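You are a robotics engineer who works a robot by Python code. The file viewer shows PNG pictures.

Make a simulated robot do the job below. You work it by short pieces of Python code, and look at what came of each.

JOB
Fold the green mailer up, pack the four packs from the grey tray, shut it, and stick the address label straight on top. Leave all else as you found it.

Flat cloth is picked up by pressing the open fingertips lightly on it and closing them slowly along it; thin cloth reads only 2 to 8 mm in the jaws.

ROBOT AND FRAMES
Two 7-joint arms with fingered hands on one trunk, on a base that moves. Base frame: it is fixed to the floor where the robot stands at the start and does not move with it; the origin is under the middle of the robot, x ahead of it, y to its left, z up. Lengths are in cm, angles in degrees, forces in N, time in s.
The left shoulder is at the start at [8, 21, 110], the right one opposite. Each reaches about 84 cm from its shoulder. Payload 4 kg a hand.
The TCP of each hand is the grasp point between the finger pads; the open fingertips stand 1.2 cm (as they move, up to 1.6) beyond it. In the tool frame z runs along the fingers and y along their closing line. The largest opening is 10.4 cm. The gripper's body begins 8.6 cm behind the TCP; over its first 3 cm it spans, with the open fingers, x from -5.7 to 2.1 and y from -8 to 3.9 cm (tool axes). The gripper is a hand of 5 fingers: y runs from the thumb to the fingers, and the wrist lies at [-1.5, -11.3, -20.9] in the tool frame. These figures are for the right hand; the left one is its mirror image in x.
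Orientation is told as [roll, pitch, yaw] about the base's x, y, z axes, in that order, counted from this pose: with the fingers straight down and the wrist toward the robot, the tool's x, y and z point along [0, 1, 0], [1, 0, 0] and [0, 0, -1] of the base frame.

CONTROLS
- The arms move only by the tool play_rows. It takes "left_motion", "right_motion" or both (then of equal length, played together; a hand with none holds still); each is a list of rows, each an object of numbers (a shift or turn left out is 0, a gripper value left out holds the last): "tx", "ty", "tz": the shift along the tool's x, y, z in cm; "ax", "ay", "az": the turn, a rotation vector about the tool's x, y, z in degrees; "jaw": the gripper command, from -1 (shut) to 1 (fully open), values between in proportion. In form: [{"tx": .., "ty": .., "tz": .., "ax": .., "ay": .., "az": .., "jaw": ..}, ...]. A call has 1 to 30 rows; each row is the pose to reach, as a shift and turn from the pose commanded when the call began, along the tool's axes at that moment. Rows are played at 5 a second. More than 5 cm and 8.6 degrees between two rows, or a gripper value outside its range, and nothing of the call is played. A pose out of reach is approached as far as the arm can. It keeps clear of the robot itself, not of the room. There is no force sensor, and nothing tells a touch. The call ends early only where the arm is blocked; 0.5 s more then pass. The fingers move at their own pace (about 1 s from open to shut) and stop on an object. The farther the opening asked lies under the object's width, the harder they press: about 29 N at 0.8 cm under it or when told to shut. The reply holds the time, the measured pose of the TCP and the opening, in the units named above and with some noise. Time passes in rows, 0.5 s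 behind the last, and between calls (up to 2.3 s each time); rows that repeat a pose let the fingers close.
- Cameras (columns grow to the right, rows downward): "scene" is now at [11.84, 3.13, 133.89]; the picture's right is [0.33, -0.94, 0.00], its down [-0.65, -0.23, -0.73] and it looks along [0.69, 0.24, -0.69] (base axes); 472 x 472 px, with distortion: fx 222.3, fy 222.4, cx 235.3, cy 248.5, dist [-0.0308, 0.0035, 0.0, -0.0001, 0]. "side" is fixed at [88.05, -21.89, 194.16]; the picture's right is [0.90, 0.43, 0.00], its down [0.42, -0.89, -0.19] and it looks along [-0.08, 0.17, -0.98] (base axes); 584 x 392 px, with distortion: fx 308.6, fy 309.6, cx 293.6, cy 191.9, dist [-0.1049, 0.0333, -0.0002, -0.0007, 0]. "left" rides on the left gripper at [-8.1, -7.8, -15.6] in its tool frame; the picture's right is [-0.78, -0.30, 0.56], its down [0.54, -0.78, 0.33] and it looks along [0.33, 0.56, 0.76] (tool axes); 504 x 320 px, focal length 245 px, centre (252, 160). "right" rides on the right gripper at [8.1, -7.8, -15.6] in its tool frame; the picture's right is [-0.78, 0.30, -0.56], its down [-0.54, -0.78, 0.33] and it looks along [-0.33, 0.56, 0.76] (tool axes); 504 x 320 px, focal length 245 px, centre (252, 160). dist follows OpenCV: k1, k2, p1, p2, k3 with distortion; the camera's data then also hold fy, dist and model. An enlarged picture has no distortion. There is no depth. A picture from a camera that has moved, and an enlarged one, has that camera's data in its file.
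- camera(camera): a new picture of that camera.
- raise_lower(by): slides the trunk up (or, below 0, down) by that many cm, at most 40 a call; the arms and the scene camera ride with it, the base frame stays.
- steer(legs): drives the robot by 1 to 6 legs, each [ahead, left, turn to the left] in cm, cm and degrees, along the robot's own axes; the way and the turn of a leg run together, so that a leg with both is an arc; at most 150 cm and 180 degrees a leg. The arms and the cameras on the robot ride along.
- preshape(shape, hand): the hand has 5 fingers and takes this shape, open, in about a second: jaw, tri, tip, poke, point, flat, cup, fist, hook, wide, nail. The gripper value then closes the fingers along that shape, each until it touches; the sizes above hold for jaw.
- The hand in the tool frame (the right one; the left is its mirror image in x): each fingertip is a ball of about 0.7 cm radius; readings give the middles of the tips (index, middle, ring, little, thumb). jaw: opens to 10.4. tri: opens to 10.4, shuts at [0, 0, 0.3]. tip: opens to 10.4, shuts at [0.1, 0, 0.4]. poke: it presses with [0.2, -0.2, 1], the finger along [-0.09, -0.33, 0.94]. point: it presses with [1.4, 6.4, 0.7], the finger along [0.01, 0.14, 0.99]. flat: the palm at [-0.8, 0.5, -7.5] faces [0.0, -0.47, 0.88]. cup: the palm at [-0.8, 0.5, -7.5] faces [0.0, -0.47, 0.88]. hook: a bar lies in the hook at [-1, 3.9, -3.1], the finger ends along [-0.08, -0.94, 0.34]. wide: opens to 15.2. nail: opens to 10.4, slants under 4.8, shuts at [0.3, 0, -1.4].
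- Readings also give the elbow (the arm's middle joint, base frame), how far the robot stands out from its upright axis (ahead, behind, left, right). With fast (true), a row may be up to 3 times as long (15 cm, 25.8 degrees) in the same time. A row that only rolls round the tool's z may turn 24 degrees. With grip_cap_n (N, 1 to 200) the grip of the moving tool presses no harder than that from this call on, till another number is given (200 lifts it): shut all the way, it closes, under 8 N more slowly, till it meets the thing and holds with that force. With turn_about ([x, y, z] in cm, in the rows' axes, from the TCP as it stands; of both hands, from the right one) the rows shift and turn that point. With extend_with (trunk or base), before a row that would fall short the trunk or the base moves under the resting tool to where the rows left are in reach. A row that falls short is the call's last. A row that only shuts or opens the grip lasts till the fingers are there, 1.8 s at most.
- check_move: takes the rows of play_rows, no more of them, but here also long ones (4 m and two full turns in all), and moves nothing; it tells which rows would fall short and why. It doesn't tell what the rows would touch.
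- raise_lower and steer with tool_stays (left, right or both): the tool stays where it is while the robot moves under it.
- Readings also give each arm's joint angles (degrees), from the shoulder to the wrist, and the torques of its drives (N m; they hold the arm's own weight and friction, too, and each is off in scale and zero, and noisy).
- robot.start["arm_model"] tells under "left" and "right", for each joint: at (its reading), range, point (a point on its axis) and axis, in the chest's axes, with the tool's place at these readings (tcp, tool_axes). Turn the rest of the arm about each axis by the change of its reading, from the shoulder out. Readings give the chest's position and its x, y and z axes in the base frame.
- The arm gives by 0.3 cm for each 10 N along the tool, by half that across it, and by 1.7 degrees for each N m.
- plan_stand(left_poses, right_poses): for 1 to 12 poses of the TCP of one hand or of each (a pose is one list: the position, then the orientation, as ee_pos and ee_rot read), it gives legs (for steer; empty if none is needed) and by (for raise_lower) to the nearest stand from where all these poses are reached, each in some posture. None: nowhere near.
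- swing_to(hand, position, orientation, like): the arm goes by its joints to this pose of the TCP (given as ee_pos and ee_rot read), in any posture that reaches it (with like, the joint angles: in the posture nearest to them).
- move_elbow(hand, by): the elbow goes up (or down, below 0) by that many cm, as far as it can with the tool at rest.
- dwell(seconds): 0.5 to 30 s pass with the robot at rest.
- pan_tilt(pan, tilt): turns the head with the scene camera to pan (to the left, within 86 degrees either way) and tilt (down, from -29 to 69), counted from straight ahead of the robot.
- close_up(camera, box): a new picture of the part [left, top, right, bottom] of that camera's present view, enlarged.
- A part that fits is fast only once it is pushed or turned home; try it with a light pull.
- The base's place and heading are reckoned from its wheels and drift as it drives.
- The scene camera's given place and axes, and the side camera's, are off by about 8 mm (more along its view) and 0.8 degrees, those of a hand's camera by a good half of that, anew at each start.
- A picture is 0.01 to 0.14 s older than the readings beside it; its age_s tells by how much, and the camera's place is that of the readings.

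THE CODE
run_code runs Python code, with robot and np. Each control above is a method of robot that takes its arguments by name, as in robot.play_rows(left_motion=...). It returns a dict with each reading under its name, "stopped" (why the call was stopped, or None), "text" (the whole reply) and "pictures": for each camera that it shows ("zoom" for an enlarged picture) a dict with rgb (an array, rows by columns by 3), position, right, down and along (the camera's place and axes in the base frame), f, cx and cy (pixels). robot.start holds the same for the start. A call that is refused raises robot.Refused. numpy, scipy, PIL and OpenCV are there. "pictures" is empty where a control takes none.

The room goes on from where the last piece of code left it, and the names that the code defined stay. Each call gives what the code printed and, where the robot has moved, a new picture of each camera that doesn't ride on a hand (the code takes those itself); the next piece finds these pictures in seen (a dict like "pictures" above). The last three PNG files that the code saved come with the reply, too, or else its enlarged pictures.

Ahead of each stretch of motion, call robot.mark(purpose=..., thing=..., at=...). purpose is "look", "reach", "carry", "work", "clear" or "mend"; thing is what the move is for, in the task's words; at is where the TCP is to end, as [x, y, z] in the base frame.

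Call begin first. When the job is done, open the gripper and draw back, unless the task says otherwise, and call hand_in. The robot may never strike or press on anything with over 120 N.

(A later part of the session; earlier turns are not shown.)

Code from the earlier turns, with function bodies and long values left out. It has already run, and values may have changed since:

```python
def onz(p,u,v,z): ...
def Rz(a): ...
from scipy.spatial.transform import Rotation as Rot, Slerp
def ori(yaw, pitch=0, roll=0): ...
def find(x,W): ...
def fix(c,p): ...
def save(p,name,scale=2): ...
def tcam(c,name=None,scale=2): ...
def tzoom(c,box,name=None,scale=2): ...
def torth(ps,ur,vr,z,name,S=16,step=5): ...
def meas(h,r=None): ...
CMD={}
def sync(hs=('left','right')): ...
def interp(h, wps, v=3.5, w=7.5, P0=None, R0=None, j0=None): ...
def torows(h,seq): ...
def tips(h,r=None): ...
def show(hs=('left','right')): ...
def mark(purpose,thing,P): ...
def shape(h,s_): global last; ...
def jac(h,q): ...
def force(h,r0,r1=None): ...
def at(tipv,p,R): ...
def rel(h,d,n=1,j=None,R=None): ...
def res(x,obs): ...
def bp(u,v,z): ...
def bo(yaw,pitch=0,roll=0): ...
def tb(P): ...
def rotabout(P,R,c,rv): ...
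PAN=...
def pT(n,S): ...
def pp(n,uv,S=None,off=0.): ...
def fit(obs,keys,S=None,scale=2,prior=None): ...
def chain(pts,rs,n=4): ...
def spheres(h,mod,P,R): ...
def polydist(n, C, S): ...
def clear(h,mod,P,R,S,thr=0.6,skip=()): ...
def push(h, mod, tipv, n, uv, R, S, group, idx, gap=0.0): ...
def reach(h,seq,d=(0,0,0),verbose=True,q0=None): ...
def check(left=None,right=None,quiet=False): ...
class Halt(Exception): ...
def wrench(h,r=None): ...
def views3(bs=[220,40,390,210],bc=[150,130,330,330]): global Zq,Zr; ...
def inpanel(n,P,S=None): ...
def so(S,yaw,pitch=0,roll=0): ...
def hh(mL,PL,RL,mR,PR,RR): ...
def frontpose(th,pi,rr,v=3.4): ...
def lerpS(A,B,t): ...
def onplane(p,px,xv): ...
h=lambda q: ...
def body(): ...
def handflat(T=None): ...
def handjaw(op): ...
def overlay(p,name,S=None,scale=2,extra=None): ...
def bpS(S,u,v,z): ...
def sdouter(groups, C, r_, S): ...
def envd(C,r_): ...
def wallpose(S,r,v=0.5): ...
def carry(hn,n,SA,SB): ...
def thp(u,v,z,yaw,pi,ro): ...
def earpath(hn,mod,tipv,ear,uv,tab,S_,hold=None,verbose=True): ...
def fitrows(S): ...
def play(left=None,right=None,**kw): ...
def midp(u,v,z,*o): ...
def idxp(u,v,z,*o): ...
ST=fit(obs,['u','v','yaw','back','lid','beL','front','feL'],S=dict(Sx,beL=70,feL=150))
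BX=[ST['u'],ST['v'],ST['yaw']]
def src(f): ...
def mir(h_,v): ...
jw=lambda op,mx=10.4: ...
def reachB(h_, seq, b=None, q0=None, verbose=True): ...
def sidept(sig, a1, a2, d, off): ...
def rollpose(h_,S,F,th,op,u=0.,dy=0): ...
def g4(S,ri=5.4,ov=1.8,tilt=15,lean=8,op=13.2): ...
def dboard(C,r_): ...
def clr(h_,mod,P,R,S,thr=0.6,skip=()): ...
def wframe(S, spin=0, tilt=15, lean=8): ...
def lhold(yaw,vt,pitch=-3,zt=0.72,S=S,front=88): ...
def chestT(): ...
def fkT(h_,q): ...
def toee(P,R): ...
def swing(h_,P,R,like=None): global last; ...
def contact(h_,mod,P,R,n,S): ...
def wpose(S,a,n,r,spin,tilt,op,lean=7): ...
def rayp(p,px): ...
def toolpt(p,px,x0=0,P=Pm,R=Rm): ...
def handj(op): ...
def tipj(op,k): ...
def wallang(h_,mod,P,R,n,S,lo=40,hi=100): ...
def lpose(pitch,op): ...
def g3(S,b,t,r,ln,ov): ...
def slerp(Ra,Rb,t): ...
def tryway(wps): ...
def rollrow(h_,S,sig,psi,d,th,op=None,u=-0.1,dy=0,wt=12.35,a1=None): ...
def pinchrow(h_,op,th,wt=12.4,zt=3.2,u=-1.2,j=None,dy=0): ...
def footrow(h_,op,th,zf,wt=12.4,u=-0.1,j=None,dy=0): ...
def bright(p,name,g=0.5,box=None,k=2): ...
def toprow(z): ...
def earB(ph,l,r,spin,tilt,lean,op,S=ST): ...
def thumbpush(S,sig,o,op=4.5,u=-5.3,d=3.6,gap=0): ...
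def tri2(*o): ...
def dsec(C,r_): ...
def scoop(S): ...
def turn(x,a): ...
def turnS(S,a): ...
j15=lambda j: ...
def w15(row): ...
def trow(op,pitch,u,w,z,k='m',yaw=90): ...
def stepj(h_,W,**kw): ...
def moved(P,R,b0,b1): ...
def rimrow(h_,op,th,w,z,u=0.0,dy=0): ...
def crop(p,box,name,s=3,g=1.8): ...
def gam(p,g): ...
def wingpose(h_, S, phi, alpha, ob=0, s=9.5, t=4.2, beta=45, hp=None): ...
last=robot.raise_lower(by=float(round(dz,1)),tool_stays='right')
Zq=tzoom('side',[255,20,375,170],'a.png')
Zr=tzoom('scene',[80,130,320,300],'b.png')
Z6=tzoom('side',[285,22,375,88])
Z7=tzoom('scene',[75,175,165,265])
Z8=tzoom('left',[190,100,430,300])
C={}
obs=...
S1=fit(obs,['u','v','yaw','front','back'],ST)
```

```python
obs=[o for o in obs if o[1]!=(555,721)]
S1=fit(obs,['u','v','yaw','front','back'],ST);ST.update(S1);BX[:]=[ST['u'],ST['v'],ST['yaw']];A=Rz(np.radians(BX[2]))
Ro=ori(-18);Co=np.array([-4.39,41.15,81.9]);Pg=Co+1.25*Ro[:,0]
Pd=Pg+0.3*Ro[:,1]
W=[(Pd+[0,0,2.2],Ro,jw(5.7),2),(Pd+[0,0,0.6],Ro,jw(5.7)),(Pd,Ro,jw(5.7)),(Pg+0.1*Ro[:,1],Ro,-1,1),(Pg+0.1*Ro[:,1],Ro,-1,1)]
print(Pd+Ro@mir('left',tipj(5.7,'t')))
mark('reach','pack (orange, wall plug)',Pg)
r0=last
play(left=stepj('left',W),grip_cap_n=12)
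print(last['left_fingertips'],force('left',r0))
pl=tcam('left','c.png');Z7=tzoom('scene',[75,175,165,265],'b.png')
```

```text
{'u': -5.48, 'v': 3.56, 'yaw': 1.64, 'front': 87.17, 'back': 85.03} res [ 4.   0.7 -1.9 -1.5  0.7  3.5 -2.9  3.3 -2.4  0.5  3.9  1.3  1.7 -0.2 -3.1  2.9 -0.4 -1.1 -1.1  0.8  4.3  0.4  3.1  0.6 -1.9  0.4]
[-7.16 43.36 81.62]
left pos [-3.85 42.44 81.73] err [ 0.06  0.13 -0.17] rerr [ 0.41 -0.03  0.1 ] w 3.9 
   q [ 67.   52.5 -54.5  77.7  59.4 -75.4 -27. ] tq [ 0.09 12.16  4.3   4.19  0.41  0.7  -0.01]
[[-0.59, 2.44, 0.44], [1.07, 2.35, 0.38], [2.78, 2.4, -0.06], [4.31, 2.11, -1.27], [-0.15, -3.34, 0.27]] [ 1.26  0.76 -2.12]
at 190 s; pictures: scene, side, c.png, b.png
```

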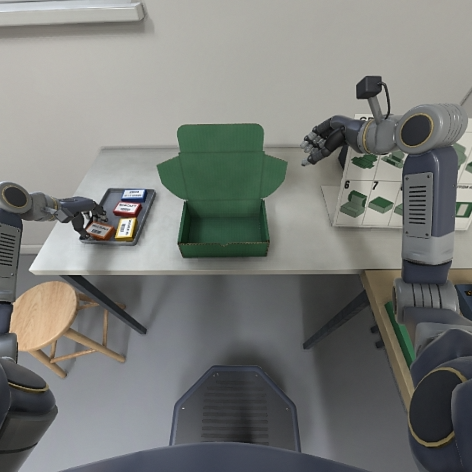

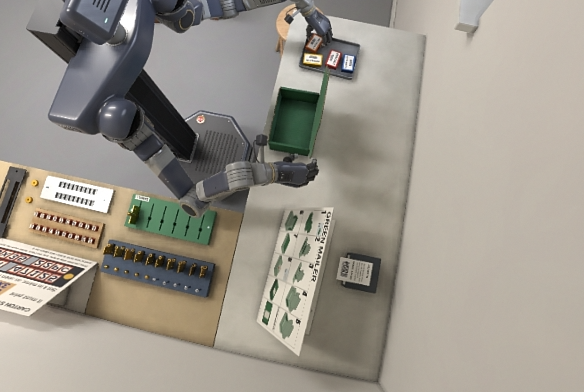

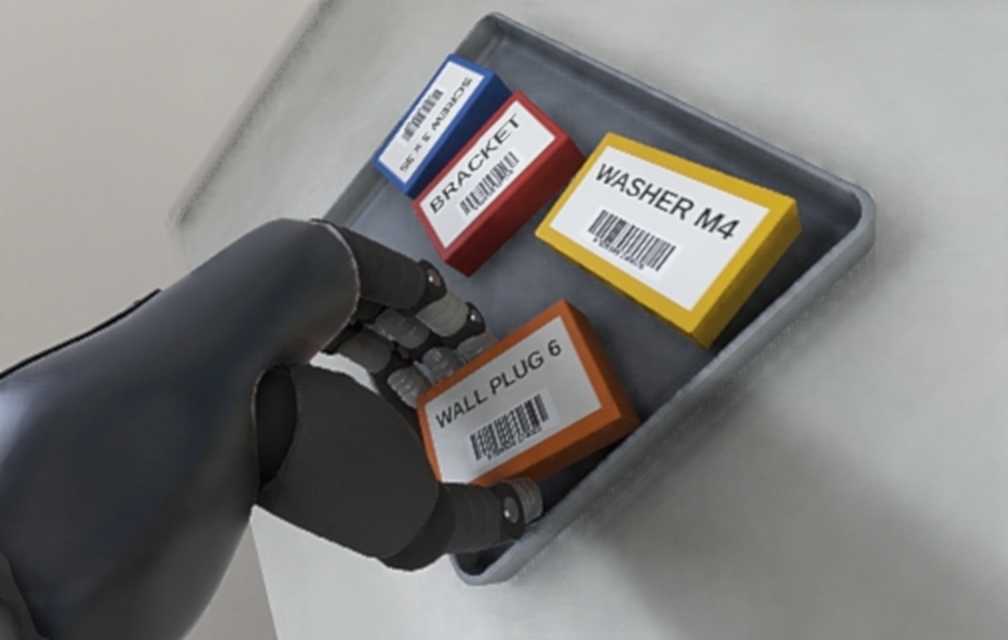

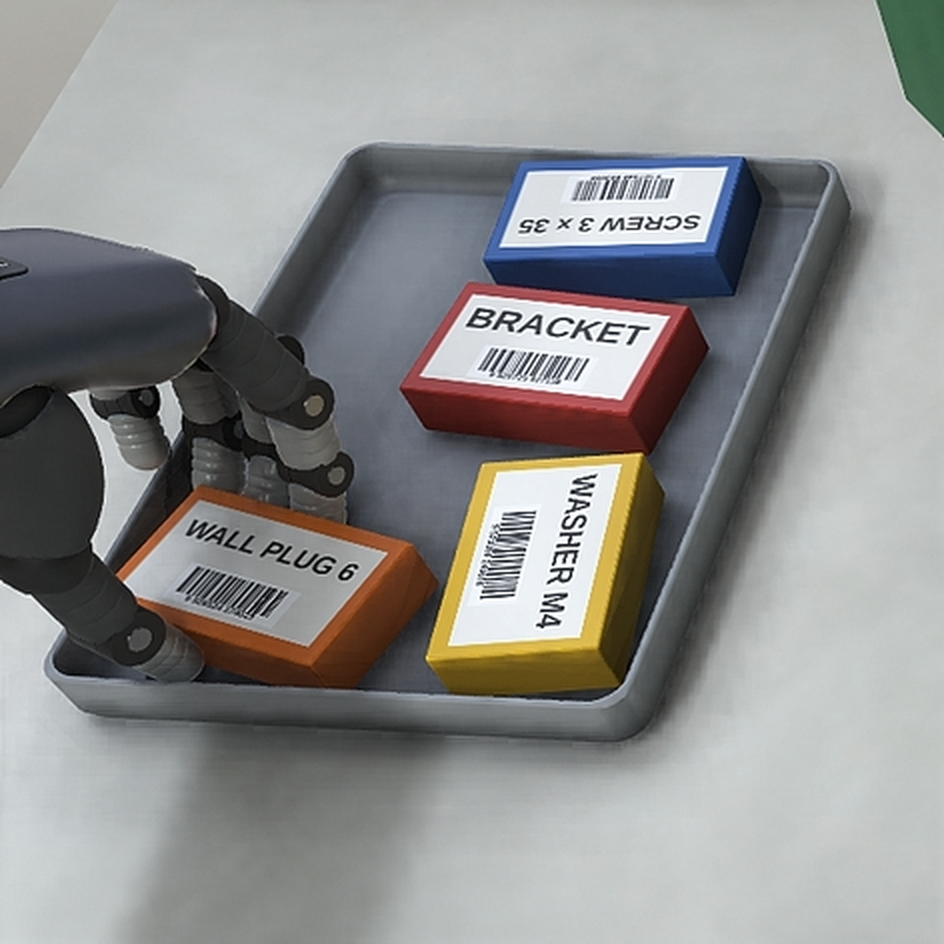

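```python
def spline(h_,pts,Rs,js,v=4.2,w=8,ease=(0.45,0.45)):
    # smooth path through pts (first = present command), rows evenly spaced with slow ends
    from scipy.interpolate import PchipInterpolator as PC
    pts=np.array(pts,float);c=[0]
    for i in range(len(pts)-1): c.append(c[-1]+max(np.linalg.norm(pts[i+1]-pts[i])/v,np.degrees(Rot.from_matrix(Rs[i].T@Rs[i+1]).magnitude())/w,1e-3))
    c=np.array(c);f=PC(c,pts);L=c[-1]
    a,b=ease;n=max(int(np.ceil(L-a-b)),1);ts=np.r_[np.linspace(a,L-b,n+1),L]
    out=[]
    for t in ts:
        i=min(int(np.searchsorted(c,t,side='right'))-1,len(c)-2);x=(t-c[i])/(c[i+1]-c[i])
        out.append((f(t),slerp(Rs[i],Rs[i+1],x),js[i]+(js[i+1]-js[i])*x))
    return out
def pathclr(h_,rows,op=None,S=None,thr=0.6,ign=('base','table','tray')):
    mx=15.2 if last[h_+'_shape']=='wide' else 10.4
    for r_ in rows:
        o=clr(h_,handj((r_[2]+1)*mx/2 if op is None else op),r_[0],r_[1],ST if S is None else S,thr);o={k:v for k,v in o.items() if k not in ign}
        if o: print('  ',h_,r_[0].round(1),o)
P0,R0=CMD['left'];Rb=bo(0)
Pp=bp(-1.35,-5.3+1.25,0);Pp[2]=81.75
pts=[P0,P0+[0,0,3.2],np.array([-5.5,34,89.5]),np.array([-7,19,92]),np.array([Pp[0],5,91.8]),Pp+[0,0.3,7],Pp+[0,0,2.2],Pp]
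Rs=[R0,R0,slerp(R0,Rb,0.3),slerp(R0,Rb,0.7),Rb,Rb,Rb,Rb]
rows=spline('left',pts,Rs,[-1]*8,v=4.3,ease=(0.35,0.18));print(len(rows))
pathclr('left',rows,4.7,thr=1.0)
mark('carry','pack (orange, wall plug)',Pp)
r0=last
play(left=rows)
print(last['left_fingertips'],force('left',r0))
pl=tcam('left','c.png');Zq=tzoom('side',[255,70,345,165],'a.png')
```

```text
15
   left [-6.7 -0.5 81.8] {'front': (0.93, 83)}
left pos [-6.87 -0.42 81.53] err [-0.16  0.1  -0.22] rerr [ 0.11 -0.3  -0.33] w 3.87 
   q [ 10.8  55.7 -72.7  92.   19.4 -92.2  67.1] tq [-0.05 10.71  4.22  3.05 -0.57  0.21 -0.12]
[[-0.71, 2.29, 0.45], [1.07, 2.35, 0.38], [2.78, 2.4, -0.06], [4.35, 1.87, -1.28], [0.04, -3.42, 0.33]] [-2.03  0.34  3.89]
at 193 s; pictures: scene, side, c.png, a.png
```

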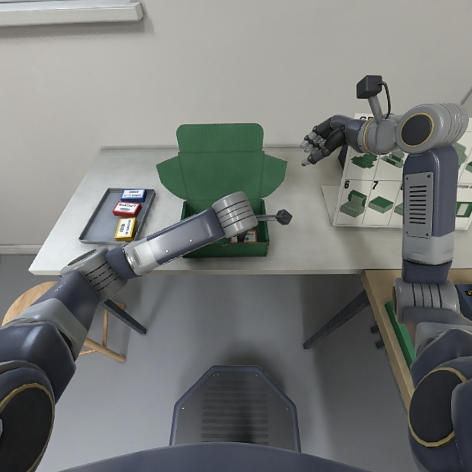

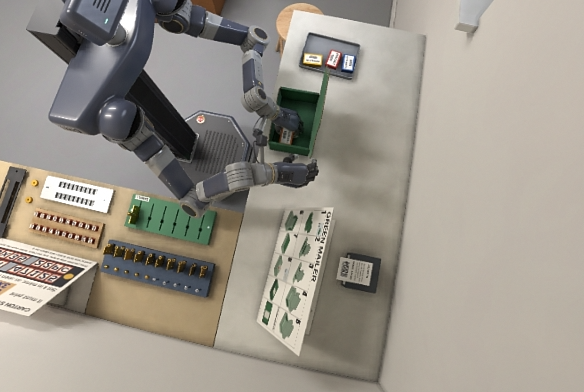

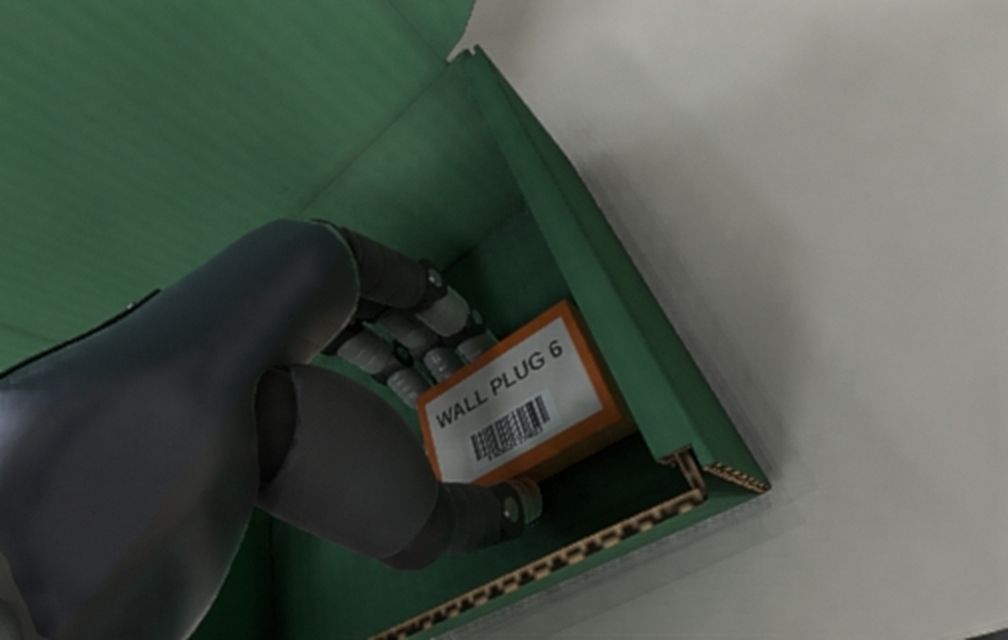

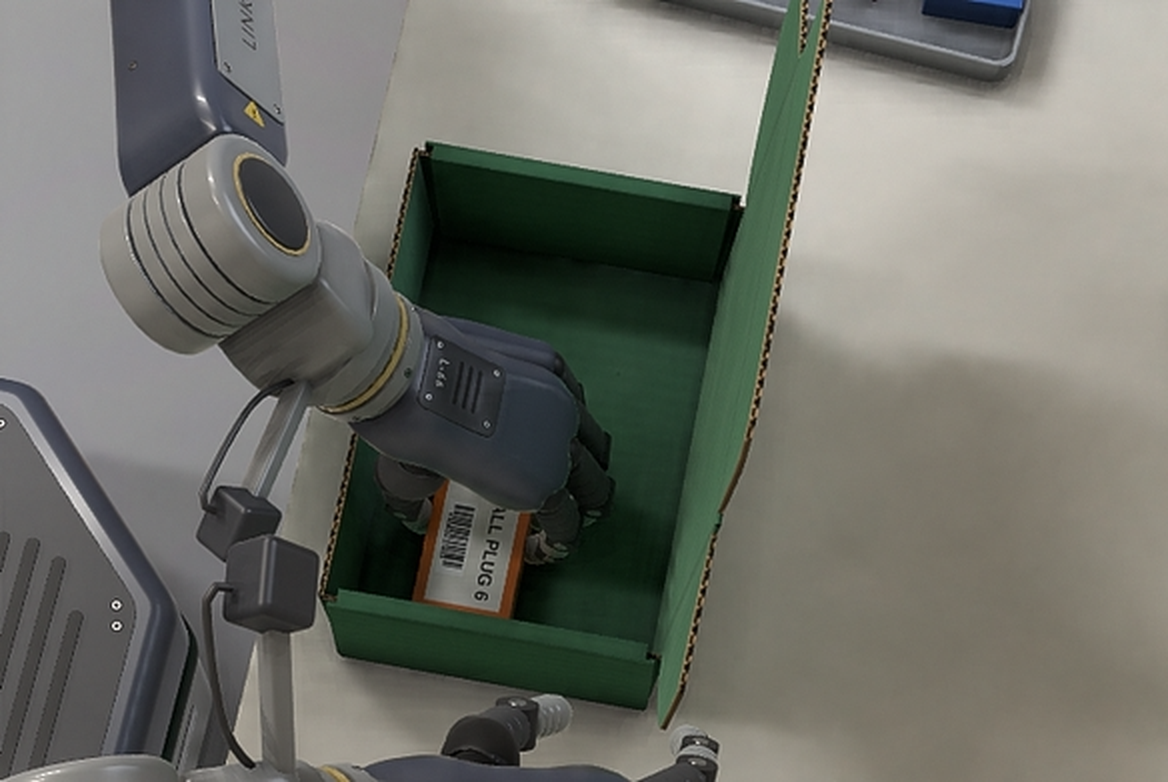

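```python
P0,R0=CMD['left'];Ry=ori(-85);Cy=np.array([-3.7,33.1,81.95]);Pgy=Cy+1.5*Ry[:,0];Pdy=Pgy-0.38*Ry[:,1]
j=jw(5.9)
pts=[P0,P0+[0,0,7.2],np.array([-7,7,91.5]),np.array([-6,21,90.5]),Pdy+[-0.3,-1.5,4.5],Pdy+[0,0,1.7]]
Rs=[R0,R0,slerp(R0,Ry,0.2),slerp(R0,Ry,0.58),Ry,Ry]
rows=[(P0,R0,j)]+spline('left',pts,Rs,[j]*6,v=4.5,w=8.3,ease=(0.35,0.35));print(len(rows))
pathclr('left',rows,thr=1.0)
mark('reach','pack (yellow, washer)',Pgy)
play(left=rows)
pl=tcam('left');Zq=tzoom('side',[255,25,375,165],'a.png');Z7=tzoom('scene',[75,175,165,265],'b.png')
overlay(pl,'c.png',ST,extra=[(Cy+Ry@[a*3.745,b*2.385,0]+[0,0,0.23],0.1) for a in(-1,1) for b in(-1,1)]+[(np.array([u,29.55-0.0595*(u+8),81.85]),0.06) for u in (-6,-4,-2,0,2)])
```

```text
16
   left [-6.7 -0.5 81.8] {'front': (0.91, 83)}
left pos [-2.29 33.78 83.52] err [-0.05  0.17 -0.13] rerr [ 0.3   0.03 -0.1 ] w 6.02 
   q [ 45.2  69.  -55.   46.7  87.7 -98.  -87.4] tq [-0.27 14.49  4.06  3.42  0.88 -0.09 -0.08]
at 198 s; pictures: scene, side, a.png, b.png, c.png
```

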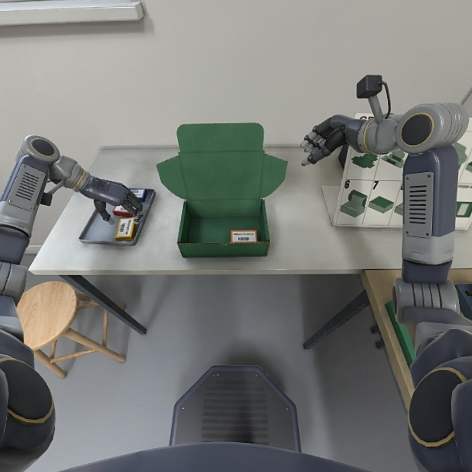

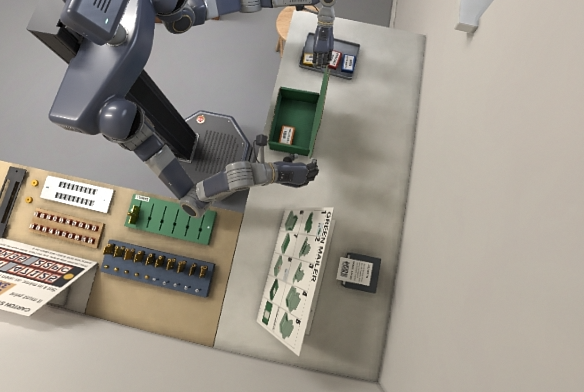

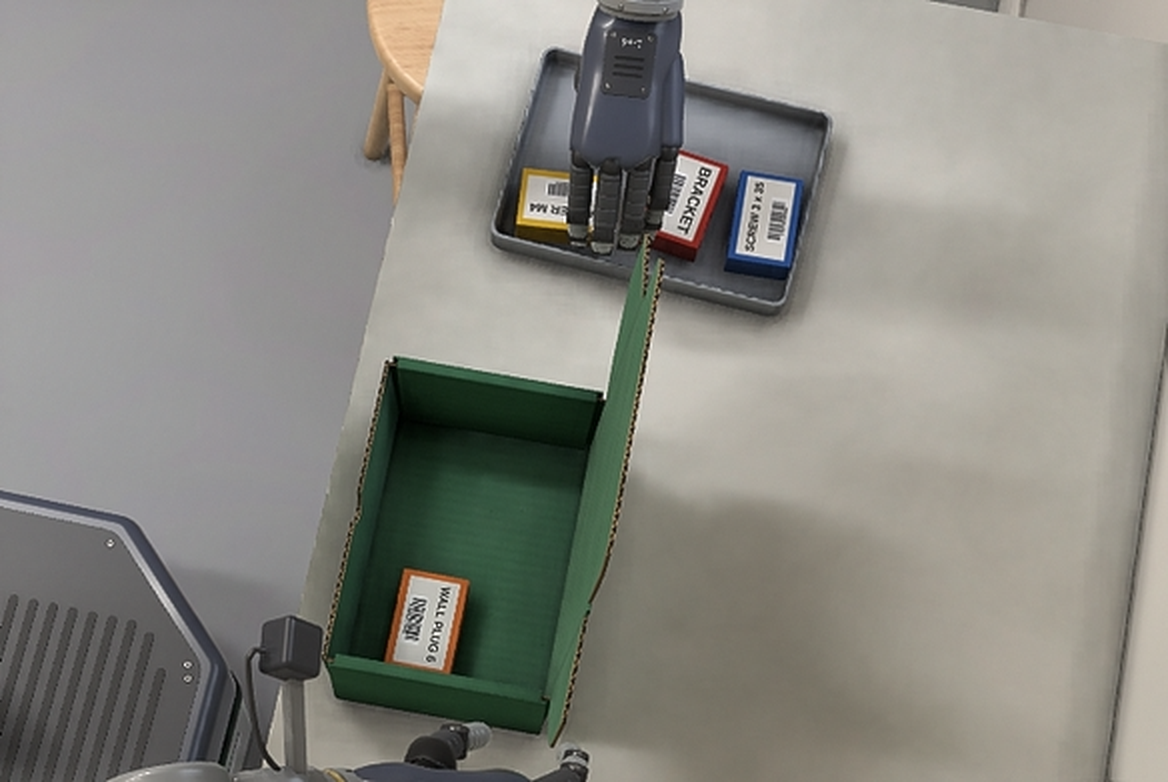

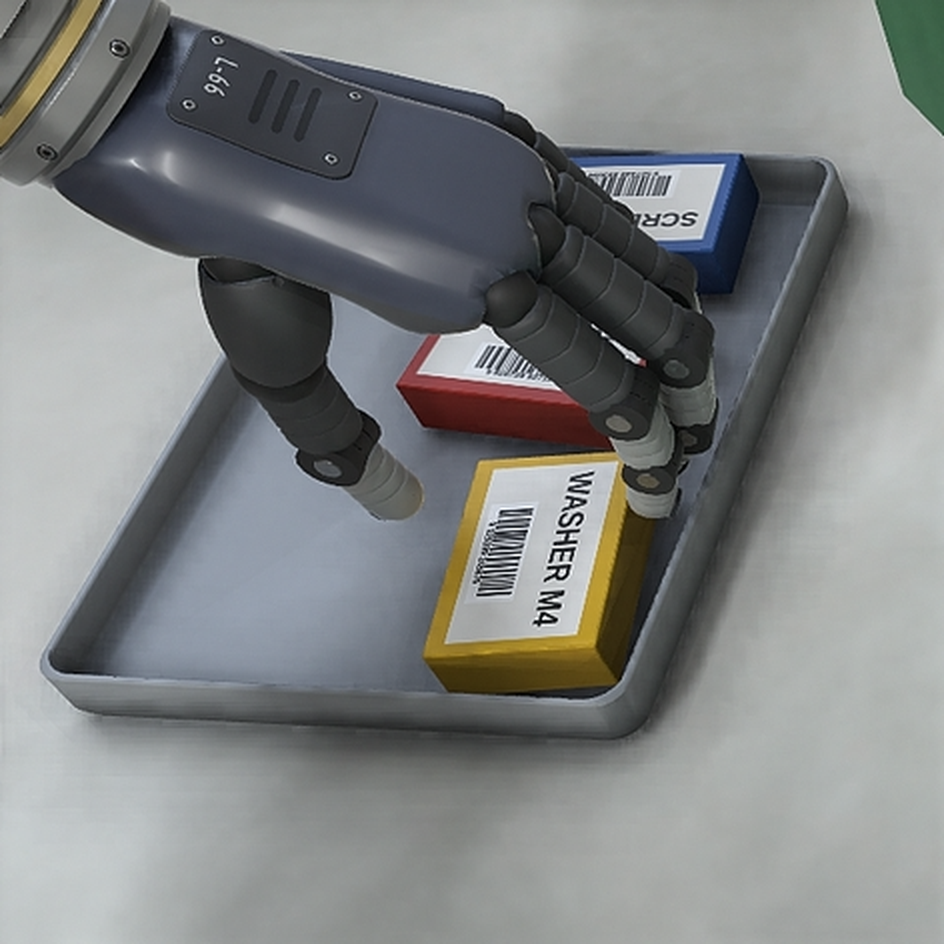

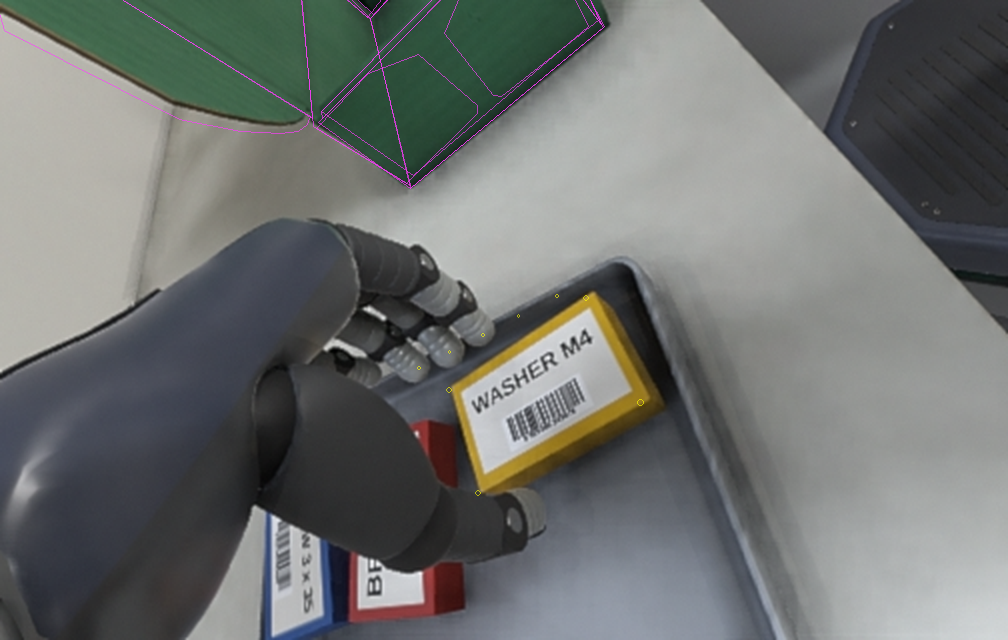

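```python
Pq=Pdy+[-0.2,0,0]
W=[(Pq+[0,0,0.7],Ry,j),(Pq,Ry,j),(Pq,Ry,-1),(Pq,Ry,-1)]
r0=last
play(left=stepj('left',W))
print(last['left_fingertips'],force('left',r0))
pl=tcam('left','c.png')
```

```text
left pos [-2.56 33.77 81.93] err [-0.12  0.16 -0.02] rerr [ 0.01 -0.1  -0.1 ] w 4.09 
   q [ 45.6  67.1 -55.2  47.1  86.8 -97.  -88.4] tq [ 0.3  13.46  3.23  3.59  0.55 -0.01  0.  ]
[[-0.62, 2.62, 0.45], [1.12, 2.65, 0.38], [2.76, 2.23, 0.02], [4.33, 2.3, -1.16], [-0.2, -3.12, 0.26]] [ 0.97 -0.38  1.95]
at 200 s; pictures: scene, side, c.png
```

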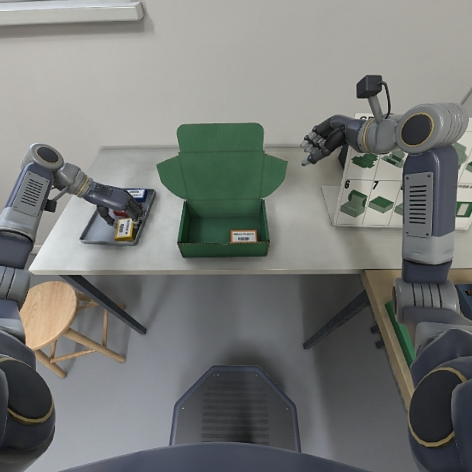

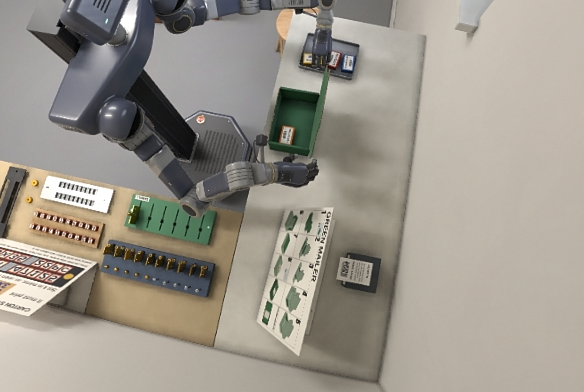

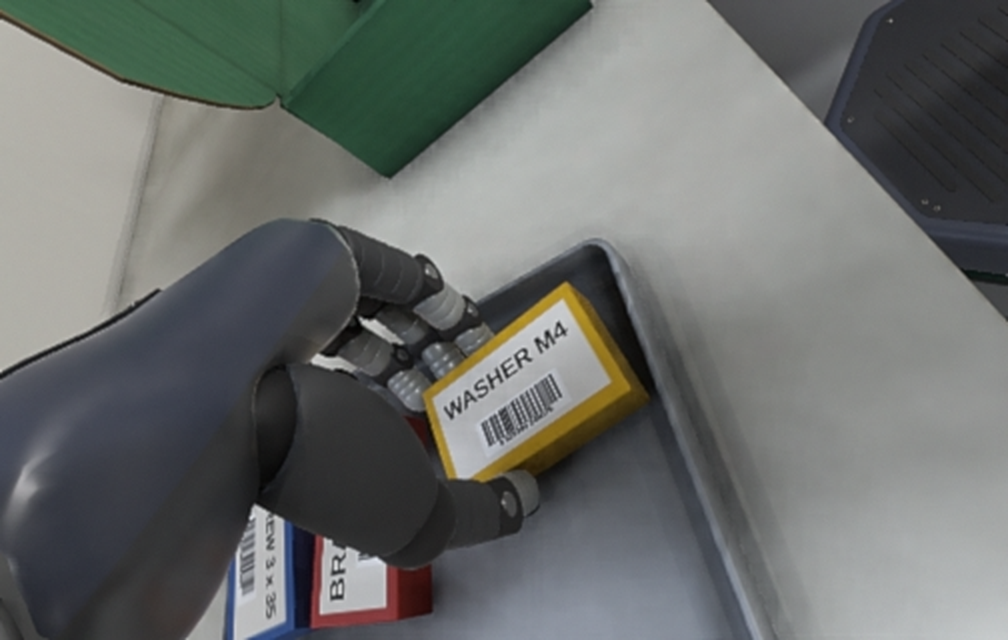

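```python
o2=lambda p,px,z: onz(p,px[0]/2-.25,px[1]/2-.25,z)
Pm,Rm=meas('left')
X=np.array([Rm.T@(o2(pl,q,82.18)-Pm) for q in [(568,283),(632,391),(422,394)]]);print(X.round(2))
off=(X[1]+X[2])/2;print('offset',off)
O=np.array([tb(o2(Zq,q,82.12)) for q in [(404,569),(469,579),(453,672)]]);print(O.round(2))
vy=O[:2,1].max()+0.45+3.745
Pp=bp(-1.85-off[1],vy-off[0],0);Pp[2]=81.92;print(tb(Pp))
P0,R0=CMD['left']
pts=[P0,P0+[0,0,3.0],np.array([-5,29,89.5]),np.array([-7,18,91.8]),Pp+[0,1.5,9],Pp+[0,0.1,6],Pp+[0,0,2.2],Pp]
Rs=[R0,R0,slerp(R0,Rb,0.33),slerp(R0,Rb,0.72),Rb,Rb,Rb,Rb]
rows=spline('left',pts,Rs,[-1]*8,v=4.3,w=8.3,ease=(0.35,0.18));print(len(rows))
pathclr('left',rows,4.7,thr=1.0)
```

```text
[[-5.31  2.88 -0.26]
 [-5.59 -1.97 -0.26]
 [ 2.48  2.46 -0.25]]
offset [-1.56  0.24 -0.25]
[[-4.3  -1.73  1.82]
 [ 0.44 -1.65  1.82]
 [ 0.58 -8.77  1.82]]
[-2.09  4.11  1.62]
15
   left [-7.7  7.6 82.7] {'front': (0.34, 84)}
   left [-7.7  7.6 81.9] {'front': (0.21, 83)}
at 200 s; pictures: none, as the robot has not moved
```

```python
Pp=bp(-1.6,4.1,0);Pp[2]=81.92;Rb2=bo(2)
pts=[P0,P0+[0,0,3.0],np.array([-5,29,89.5]),np.array([-7,18,91.8]),Pp+[0,1.5,9],Pp+[0,0.1,6],Pp+[0,0,2.2],Pp]
Rs=[R0,R0,slerp(R0,Rb2,0.33),slerp(R0,Rb2,0.72),Rb2,Rb2,Rb2,Rb2]
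rows=spline('left',pts,Rs,[-1]*8,v=4.3,w=8.3,ease=(0.35,0.18))
pathclr('left',rows,4.7,thr=1.0)
mark('carry','pack (yellow, washer)',Pp)
r0=last
play(left=rows)
print(last['left_fingertips'],force('left',r0))
pl=tcam('left','c.png');Zq=tzoom('side',[255,70,345,165],'a.png')
```

```text
left [-7.2  7.6 82.7] {'front': (0.83, 84)}
   left [-7.2  7.6 81.9] {'front': (0.7, 83)}
left pos [-7.34  7.69 81.86] err [-0.14  0.07 -0.06] rerr [ 0.31 -0.08 -0.23] w 4.09 
   q [ 27.4  53.3 -76.9 101.8  20.7 -91.6  62.2] tq [ 0.41  8.9   3.87  3.59 -0.69  0.44 -0.06]
[[-0.62, 2.62, 0.45], [1.12, 2.65, 0.38], [2.76, 2.23, 0.02], [4.33, 2.3, -1.16], [-0.01, -3.08, 0.31]] [-0.42  1.65  5.15]
at 204 s; pictures: scene, side, c.png, a.png
```

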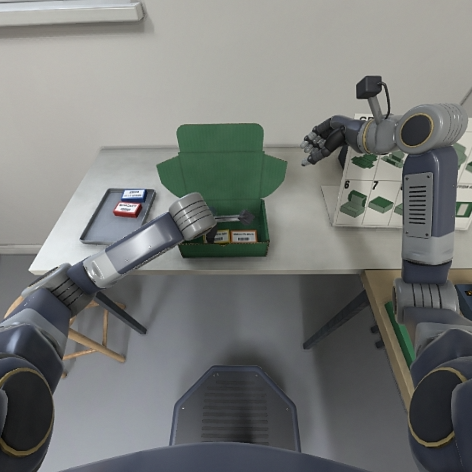

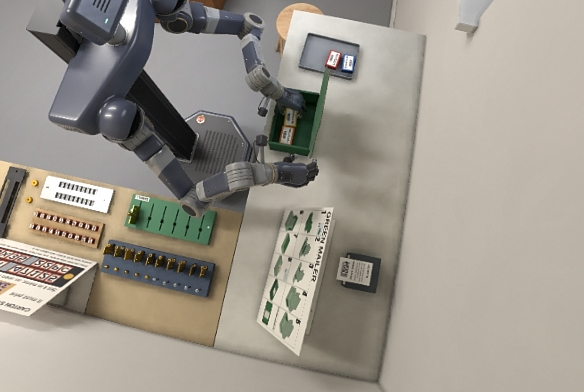

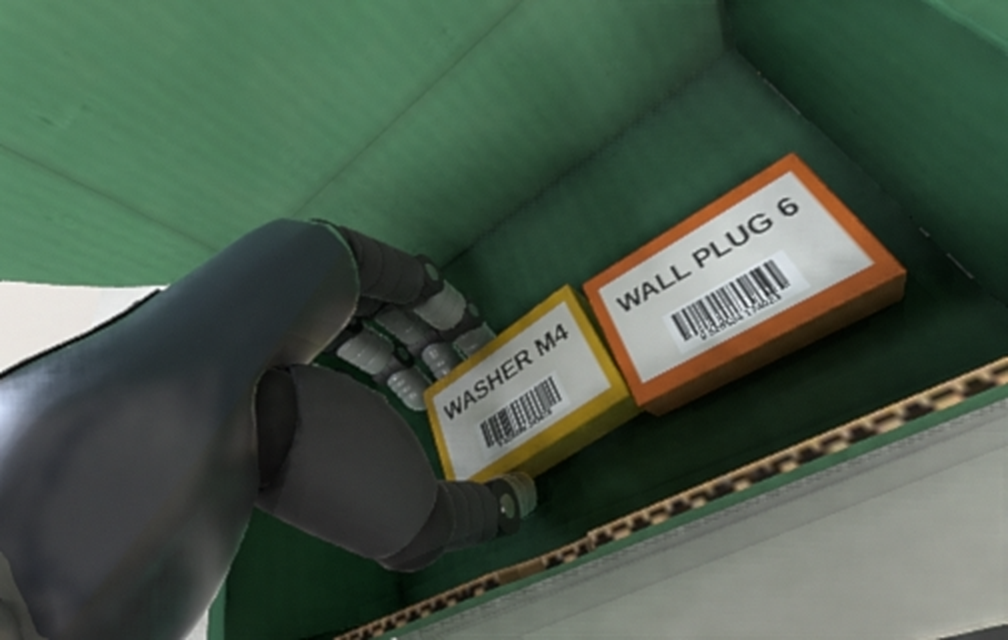

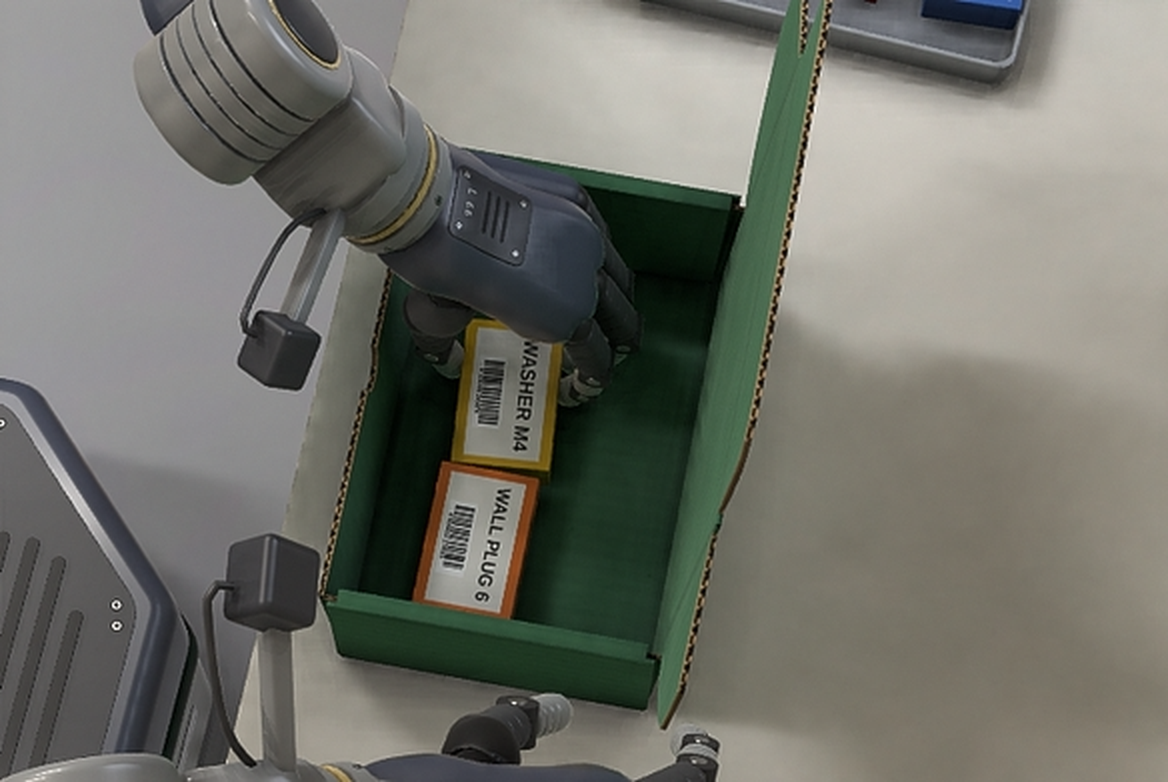

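```python
P0,R0=CMD['left'];Rr=ori(-98.7,0,23);Cr=np.array([4.61,35.12,81.97]);Pgr=Cr-0.45*ori(-98.7)[:,0]-[0,0.1,0]
j=jw(5.8);j2=jw(8.6)
pts=[P0,P0+[0,0,7.0],np.array([-7,14,91.3]),np.array([-4.5,26,90.5]),Pgr+[-1.8,-0.8,5.2],Pgr+[-0.3,0,2.2],Pgr]
Rs=[R0,R0,slerp(R0,Rr,0.22),slerp(R0,Rr,0.62),Rr,Rr,Rr]
rows=[(P0,R0,j)]+spline('left',pts,Rs,[j,j,j,j2,j2,j2,j2],v=4.5,w=8.3,ease=(0.35,0.2));print(len(rows))
pathclr('left',rows,thr=1.0)
for k in 'imt': print(k,Pgr+Rr@mir('left',tipj(8.6,k)))
mark('reach','pack (red, bracket)',Pgr)
play(left=rows+[(Pgr,Rr,-1)]*2)
print(last['left_fingertips'])
pl=tcam('left','c.png');Zq=tzoom('side',[255,25,375,165],'a.png')
```

```text
18
   left [-7.2  7.6 81.9] {'front': (0.68, 83)}
   left [-7.2  7.6 84. ] {'front': (0.84, 86)}
i [ 3.   30.19 81.4 ]
m [ 4.55 29.95 82.06]
t [ 5.04 40.08 81.72]
left pos [ 4.26 35.1  81.9 ] err [ 0.1   0.02 -0.07] rerr [ 0.28 -0.14  0.1 ] w 7.15 
   q [  43.6   70.6  -59.1   36.9   96.3  -86.3 -119.7] tq [-0.06 15.14  3.7   3.21  0.91 -0.1  -0.04]
[[-0.61, 4.41, 0.43], [1.1, 4.42, 0.38], [2.89, 3.86, 0.11], [4.14, 3.97, -1.19], [0.01, -4.23, 0.26]]
at 210 s; pictures: scene, side, c.png, a.png
```

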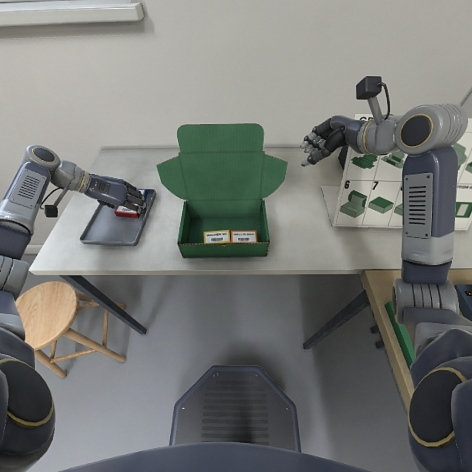

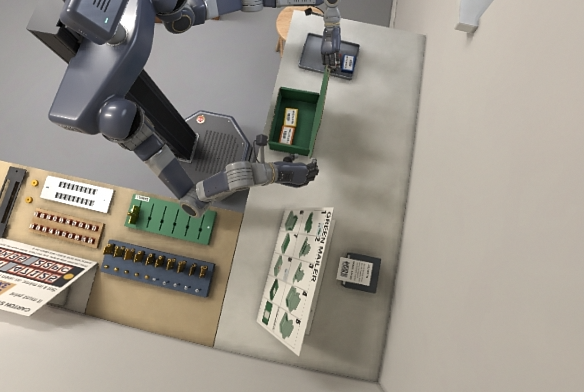

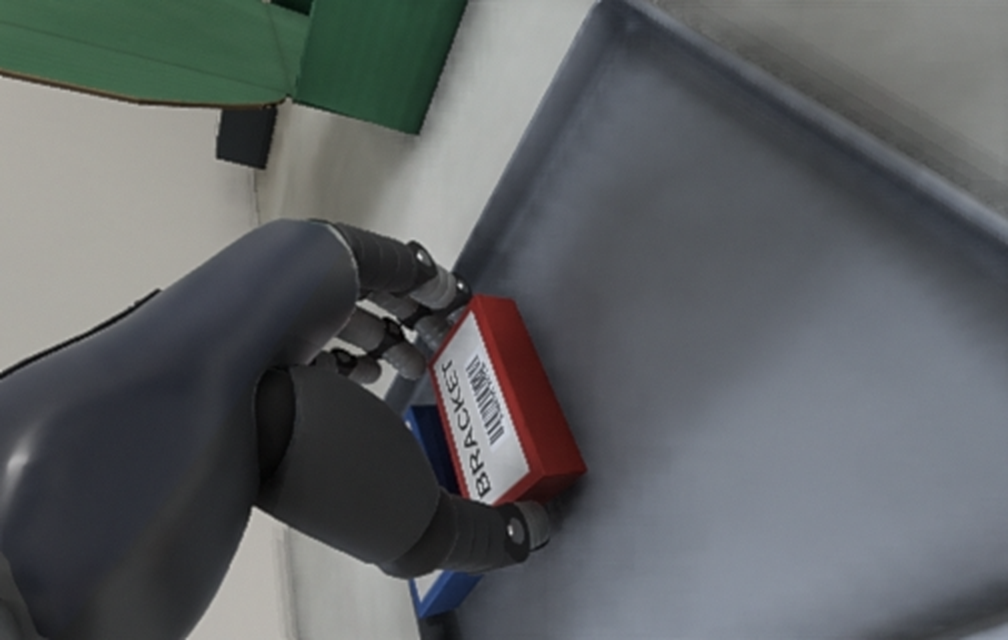

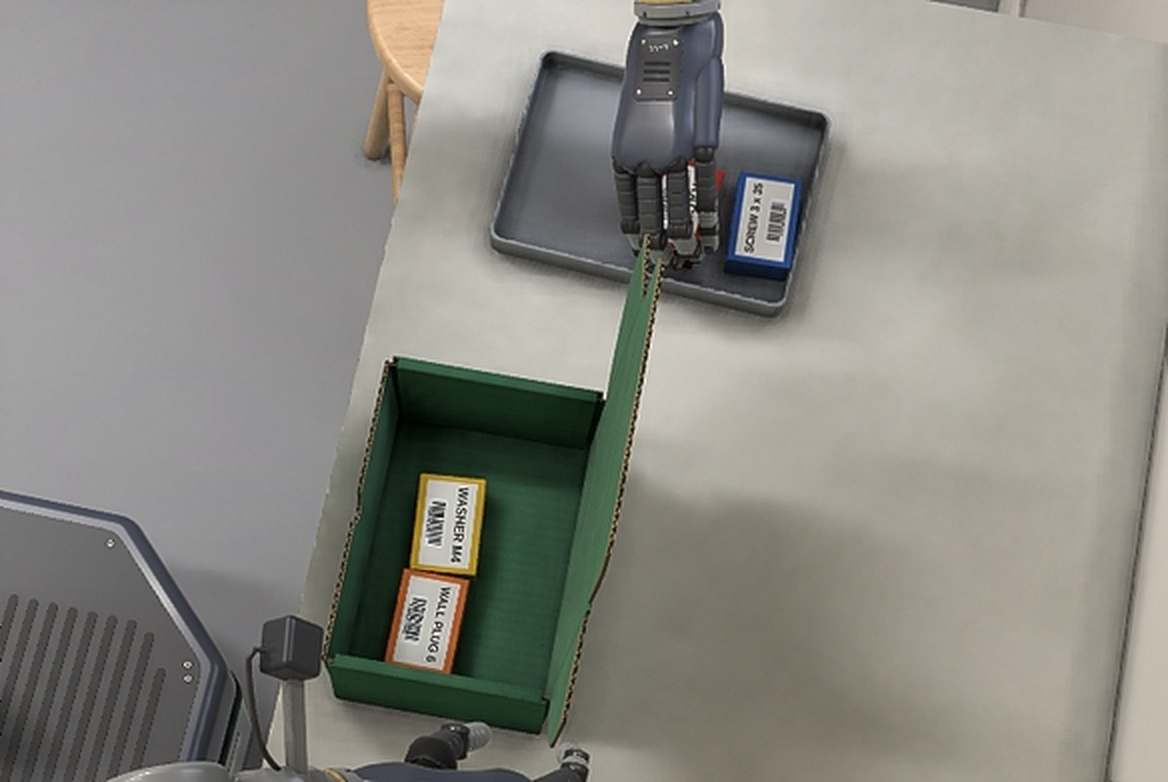

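```python
Pm,Rm=meas('left');F=ori(-98.7)
for q,z in [((474,295),82.25),((532,473),82.25),((513,299),80.4),((586,471),80.4),((430,367),82.25)]: print((F.T@(o2(pl,q,z)-Pm)).round(2))
O=np.array([tb(o2(Zq,q,82.12)) for q in [(421,473),(488,478),(477,575),(410,569)]]);print(O.round(2))
Rp=bo(-90,0,23);Pp=bp(3.7-0.4,-4.1,0);Pp[2]=81.92
P0,R0=CMD['left']
pts=[P0,P0+[-0.3,0,3.0],np.array([-2,30,89.5]),np.array([-5.5,19,92]),np.array([-5,7,92]),Pp+[-1.0,1.6,8.3],Pp+[-0.15,0.5,5],Pp+[0,0,2.2],Pp]
Rs=[R0,R0,slerp(R0,Rp,0.33),slerp(R0,Rp,0.72),Rp,Rp,Rp,Rp,Rp]
rows=spline('left',pts,Rs,[-1]*9,v=4.3,w=8.3,ease=(0.35,0.18));print(len(rows))
pathclr('left',rows,7.3,thr=1.0)
for r_ in rows: 
    c=np.array([r_[0]+r_[1]@Rp.T@A@[0.4+a*2.37,b*3.74,zz_] for a in(-1,1) for b in(-1,1) for zz_ in(-1.55,0.3)])
    d=min(polydist(n,c,ST)[0].min() for n in PAN if n!='base')
    if d<1.5: print('pack',r_[0].round(1),round(d,2))
print(check(left=rows))
```

```text
[-2.09  4.46 -0.35]
[-1.79 -2.96 -0.35]
[-2.2  4.4  1.5]
[-2.27 -3.29  1.5 ]
[ 2.6   4.14 -0.35]
[[-4.46  5.81  1.82]
 [ 0.41  6.3   1.82]
 [ 0.96 -1.24  1.82]
 [-3.87 -1.65  1.82]]
14
   left [-2.2  0.  86.7] {'lid': (0.92, 77)}
   left [-2.1 -0.4 82.7] {'back': (0.46, 77), 'lid': (0.93, 75), 'rimR': (0.65, 43), 'inR': (0.65, 43)}
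   left [-2.1 -0.4 81.9] {'back': (0.39, 77), 'rimR': (0.76, 43), 'inR': (0.64, 43)}
pack [-2.1 -0.4 82.7] 1.36
pack [-2.1 -0.4 81.9] 1.29
True
at 210 s; pictures: scene, side
```

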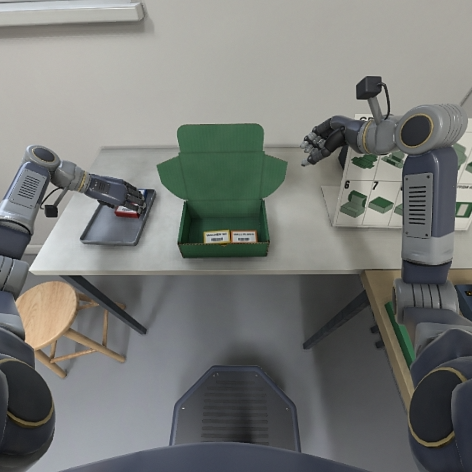

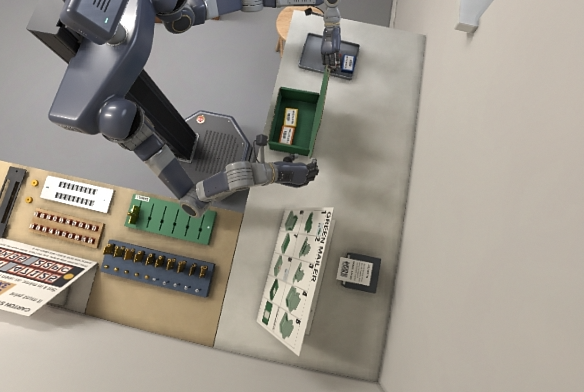

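```python
Pp=bp(3.45,-4.1,0);Pp[2]=81.92
pts=[P0,P0+[-0.3,0,3.0],np.array([-2,30,89.5]),np.array([-5.5,19,92]),np.array([-5,7,92]),Pp+[-1.0,1.6,8.3],Pp+[-0.15,0.5,5],Pp+[0,0,2.2],Pp]
rows=spline('left',pts,Rs,[-1]*9,v=4.0,w=8.3,ease=(0.35,0.15))
mark('carry','pack (red, bracket)',Pp)
r0=last
play(left=rows)
print(last['left_fingertips'],force('left',r0))
pl=tcam('left','c.png');Zq=tzoom('side',[255,70,345,165],'a.png');Zr=tzoom('scene',[170,180,280,270],'b.png')
```

```text
left pos [-2.16 -0.34 82.36] err [-0.25  0.1   0.44] rerr [-0.28 -0.51  0.17] w 6.76 
   q [ 24.8  61.1 -74.2  81.6  66.9 -56.9 -47.8] tq [-0.23  7.3   1.18  1.41 -0.04 -0.31 -0.05]
[[-0.52, 4.16, 0.39], [1.24, 4.29, 0.36], [2.77, 3.75, -0.06], [4.22, 3.91, -1.19], [0.19, -4.2, 0.3]] [-2.14  3.82 14.39]
at 213 s; pictures: scene, side, c.png, a.png, b.png
```

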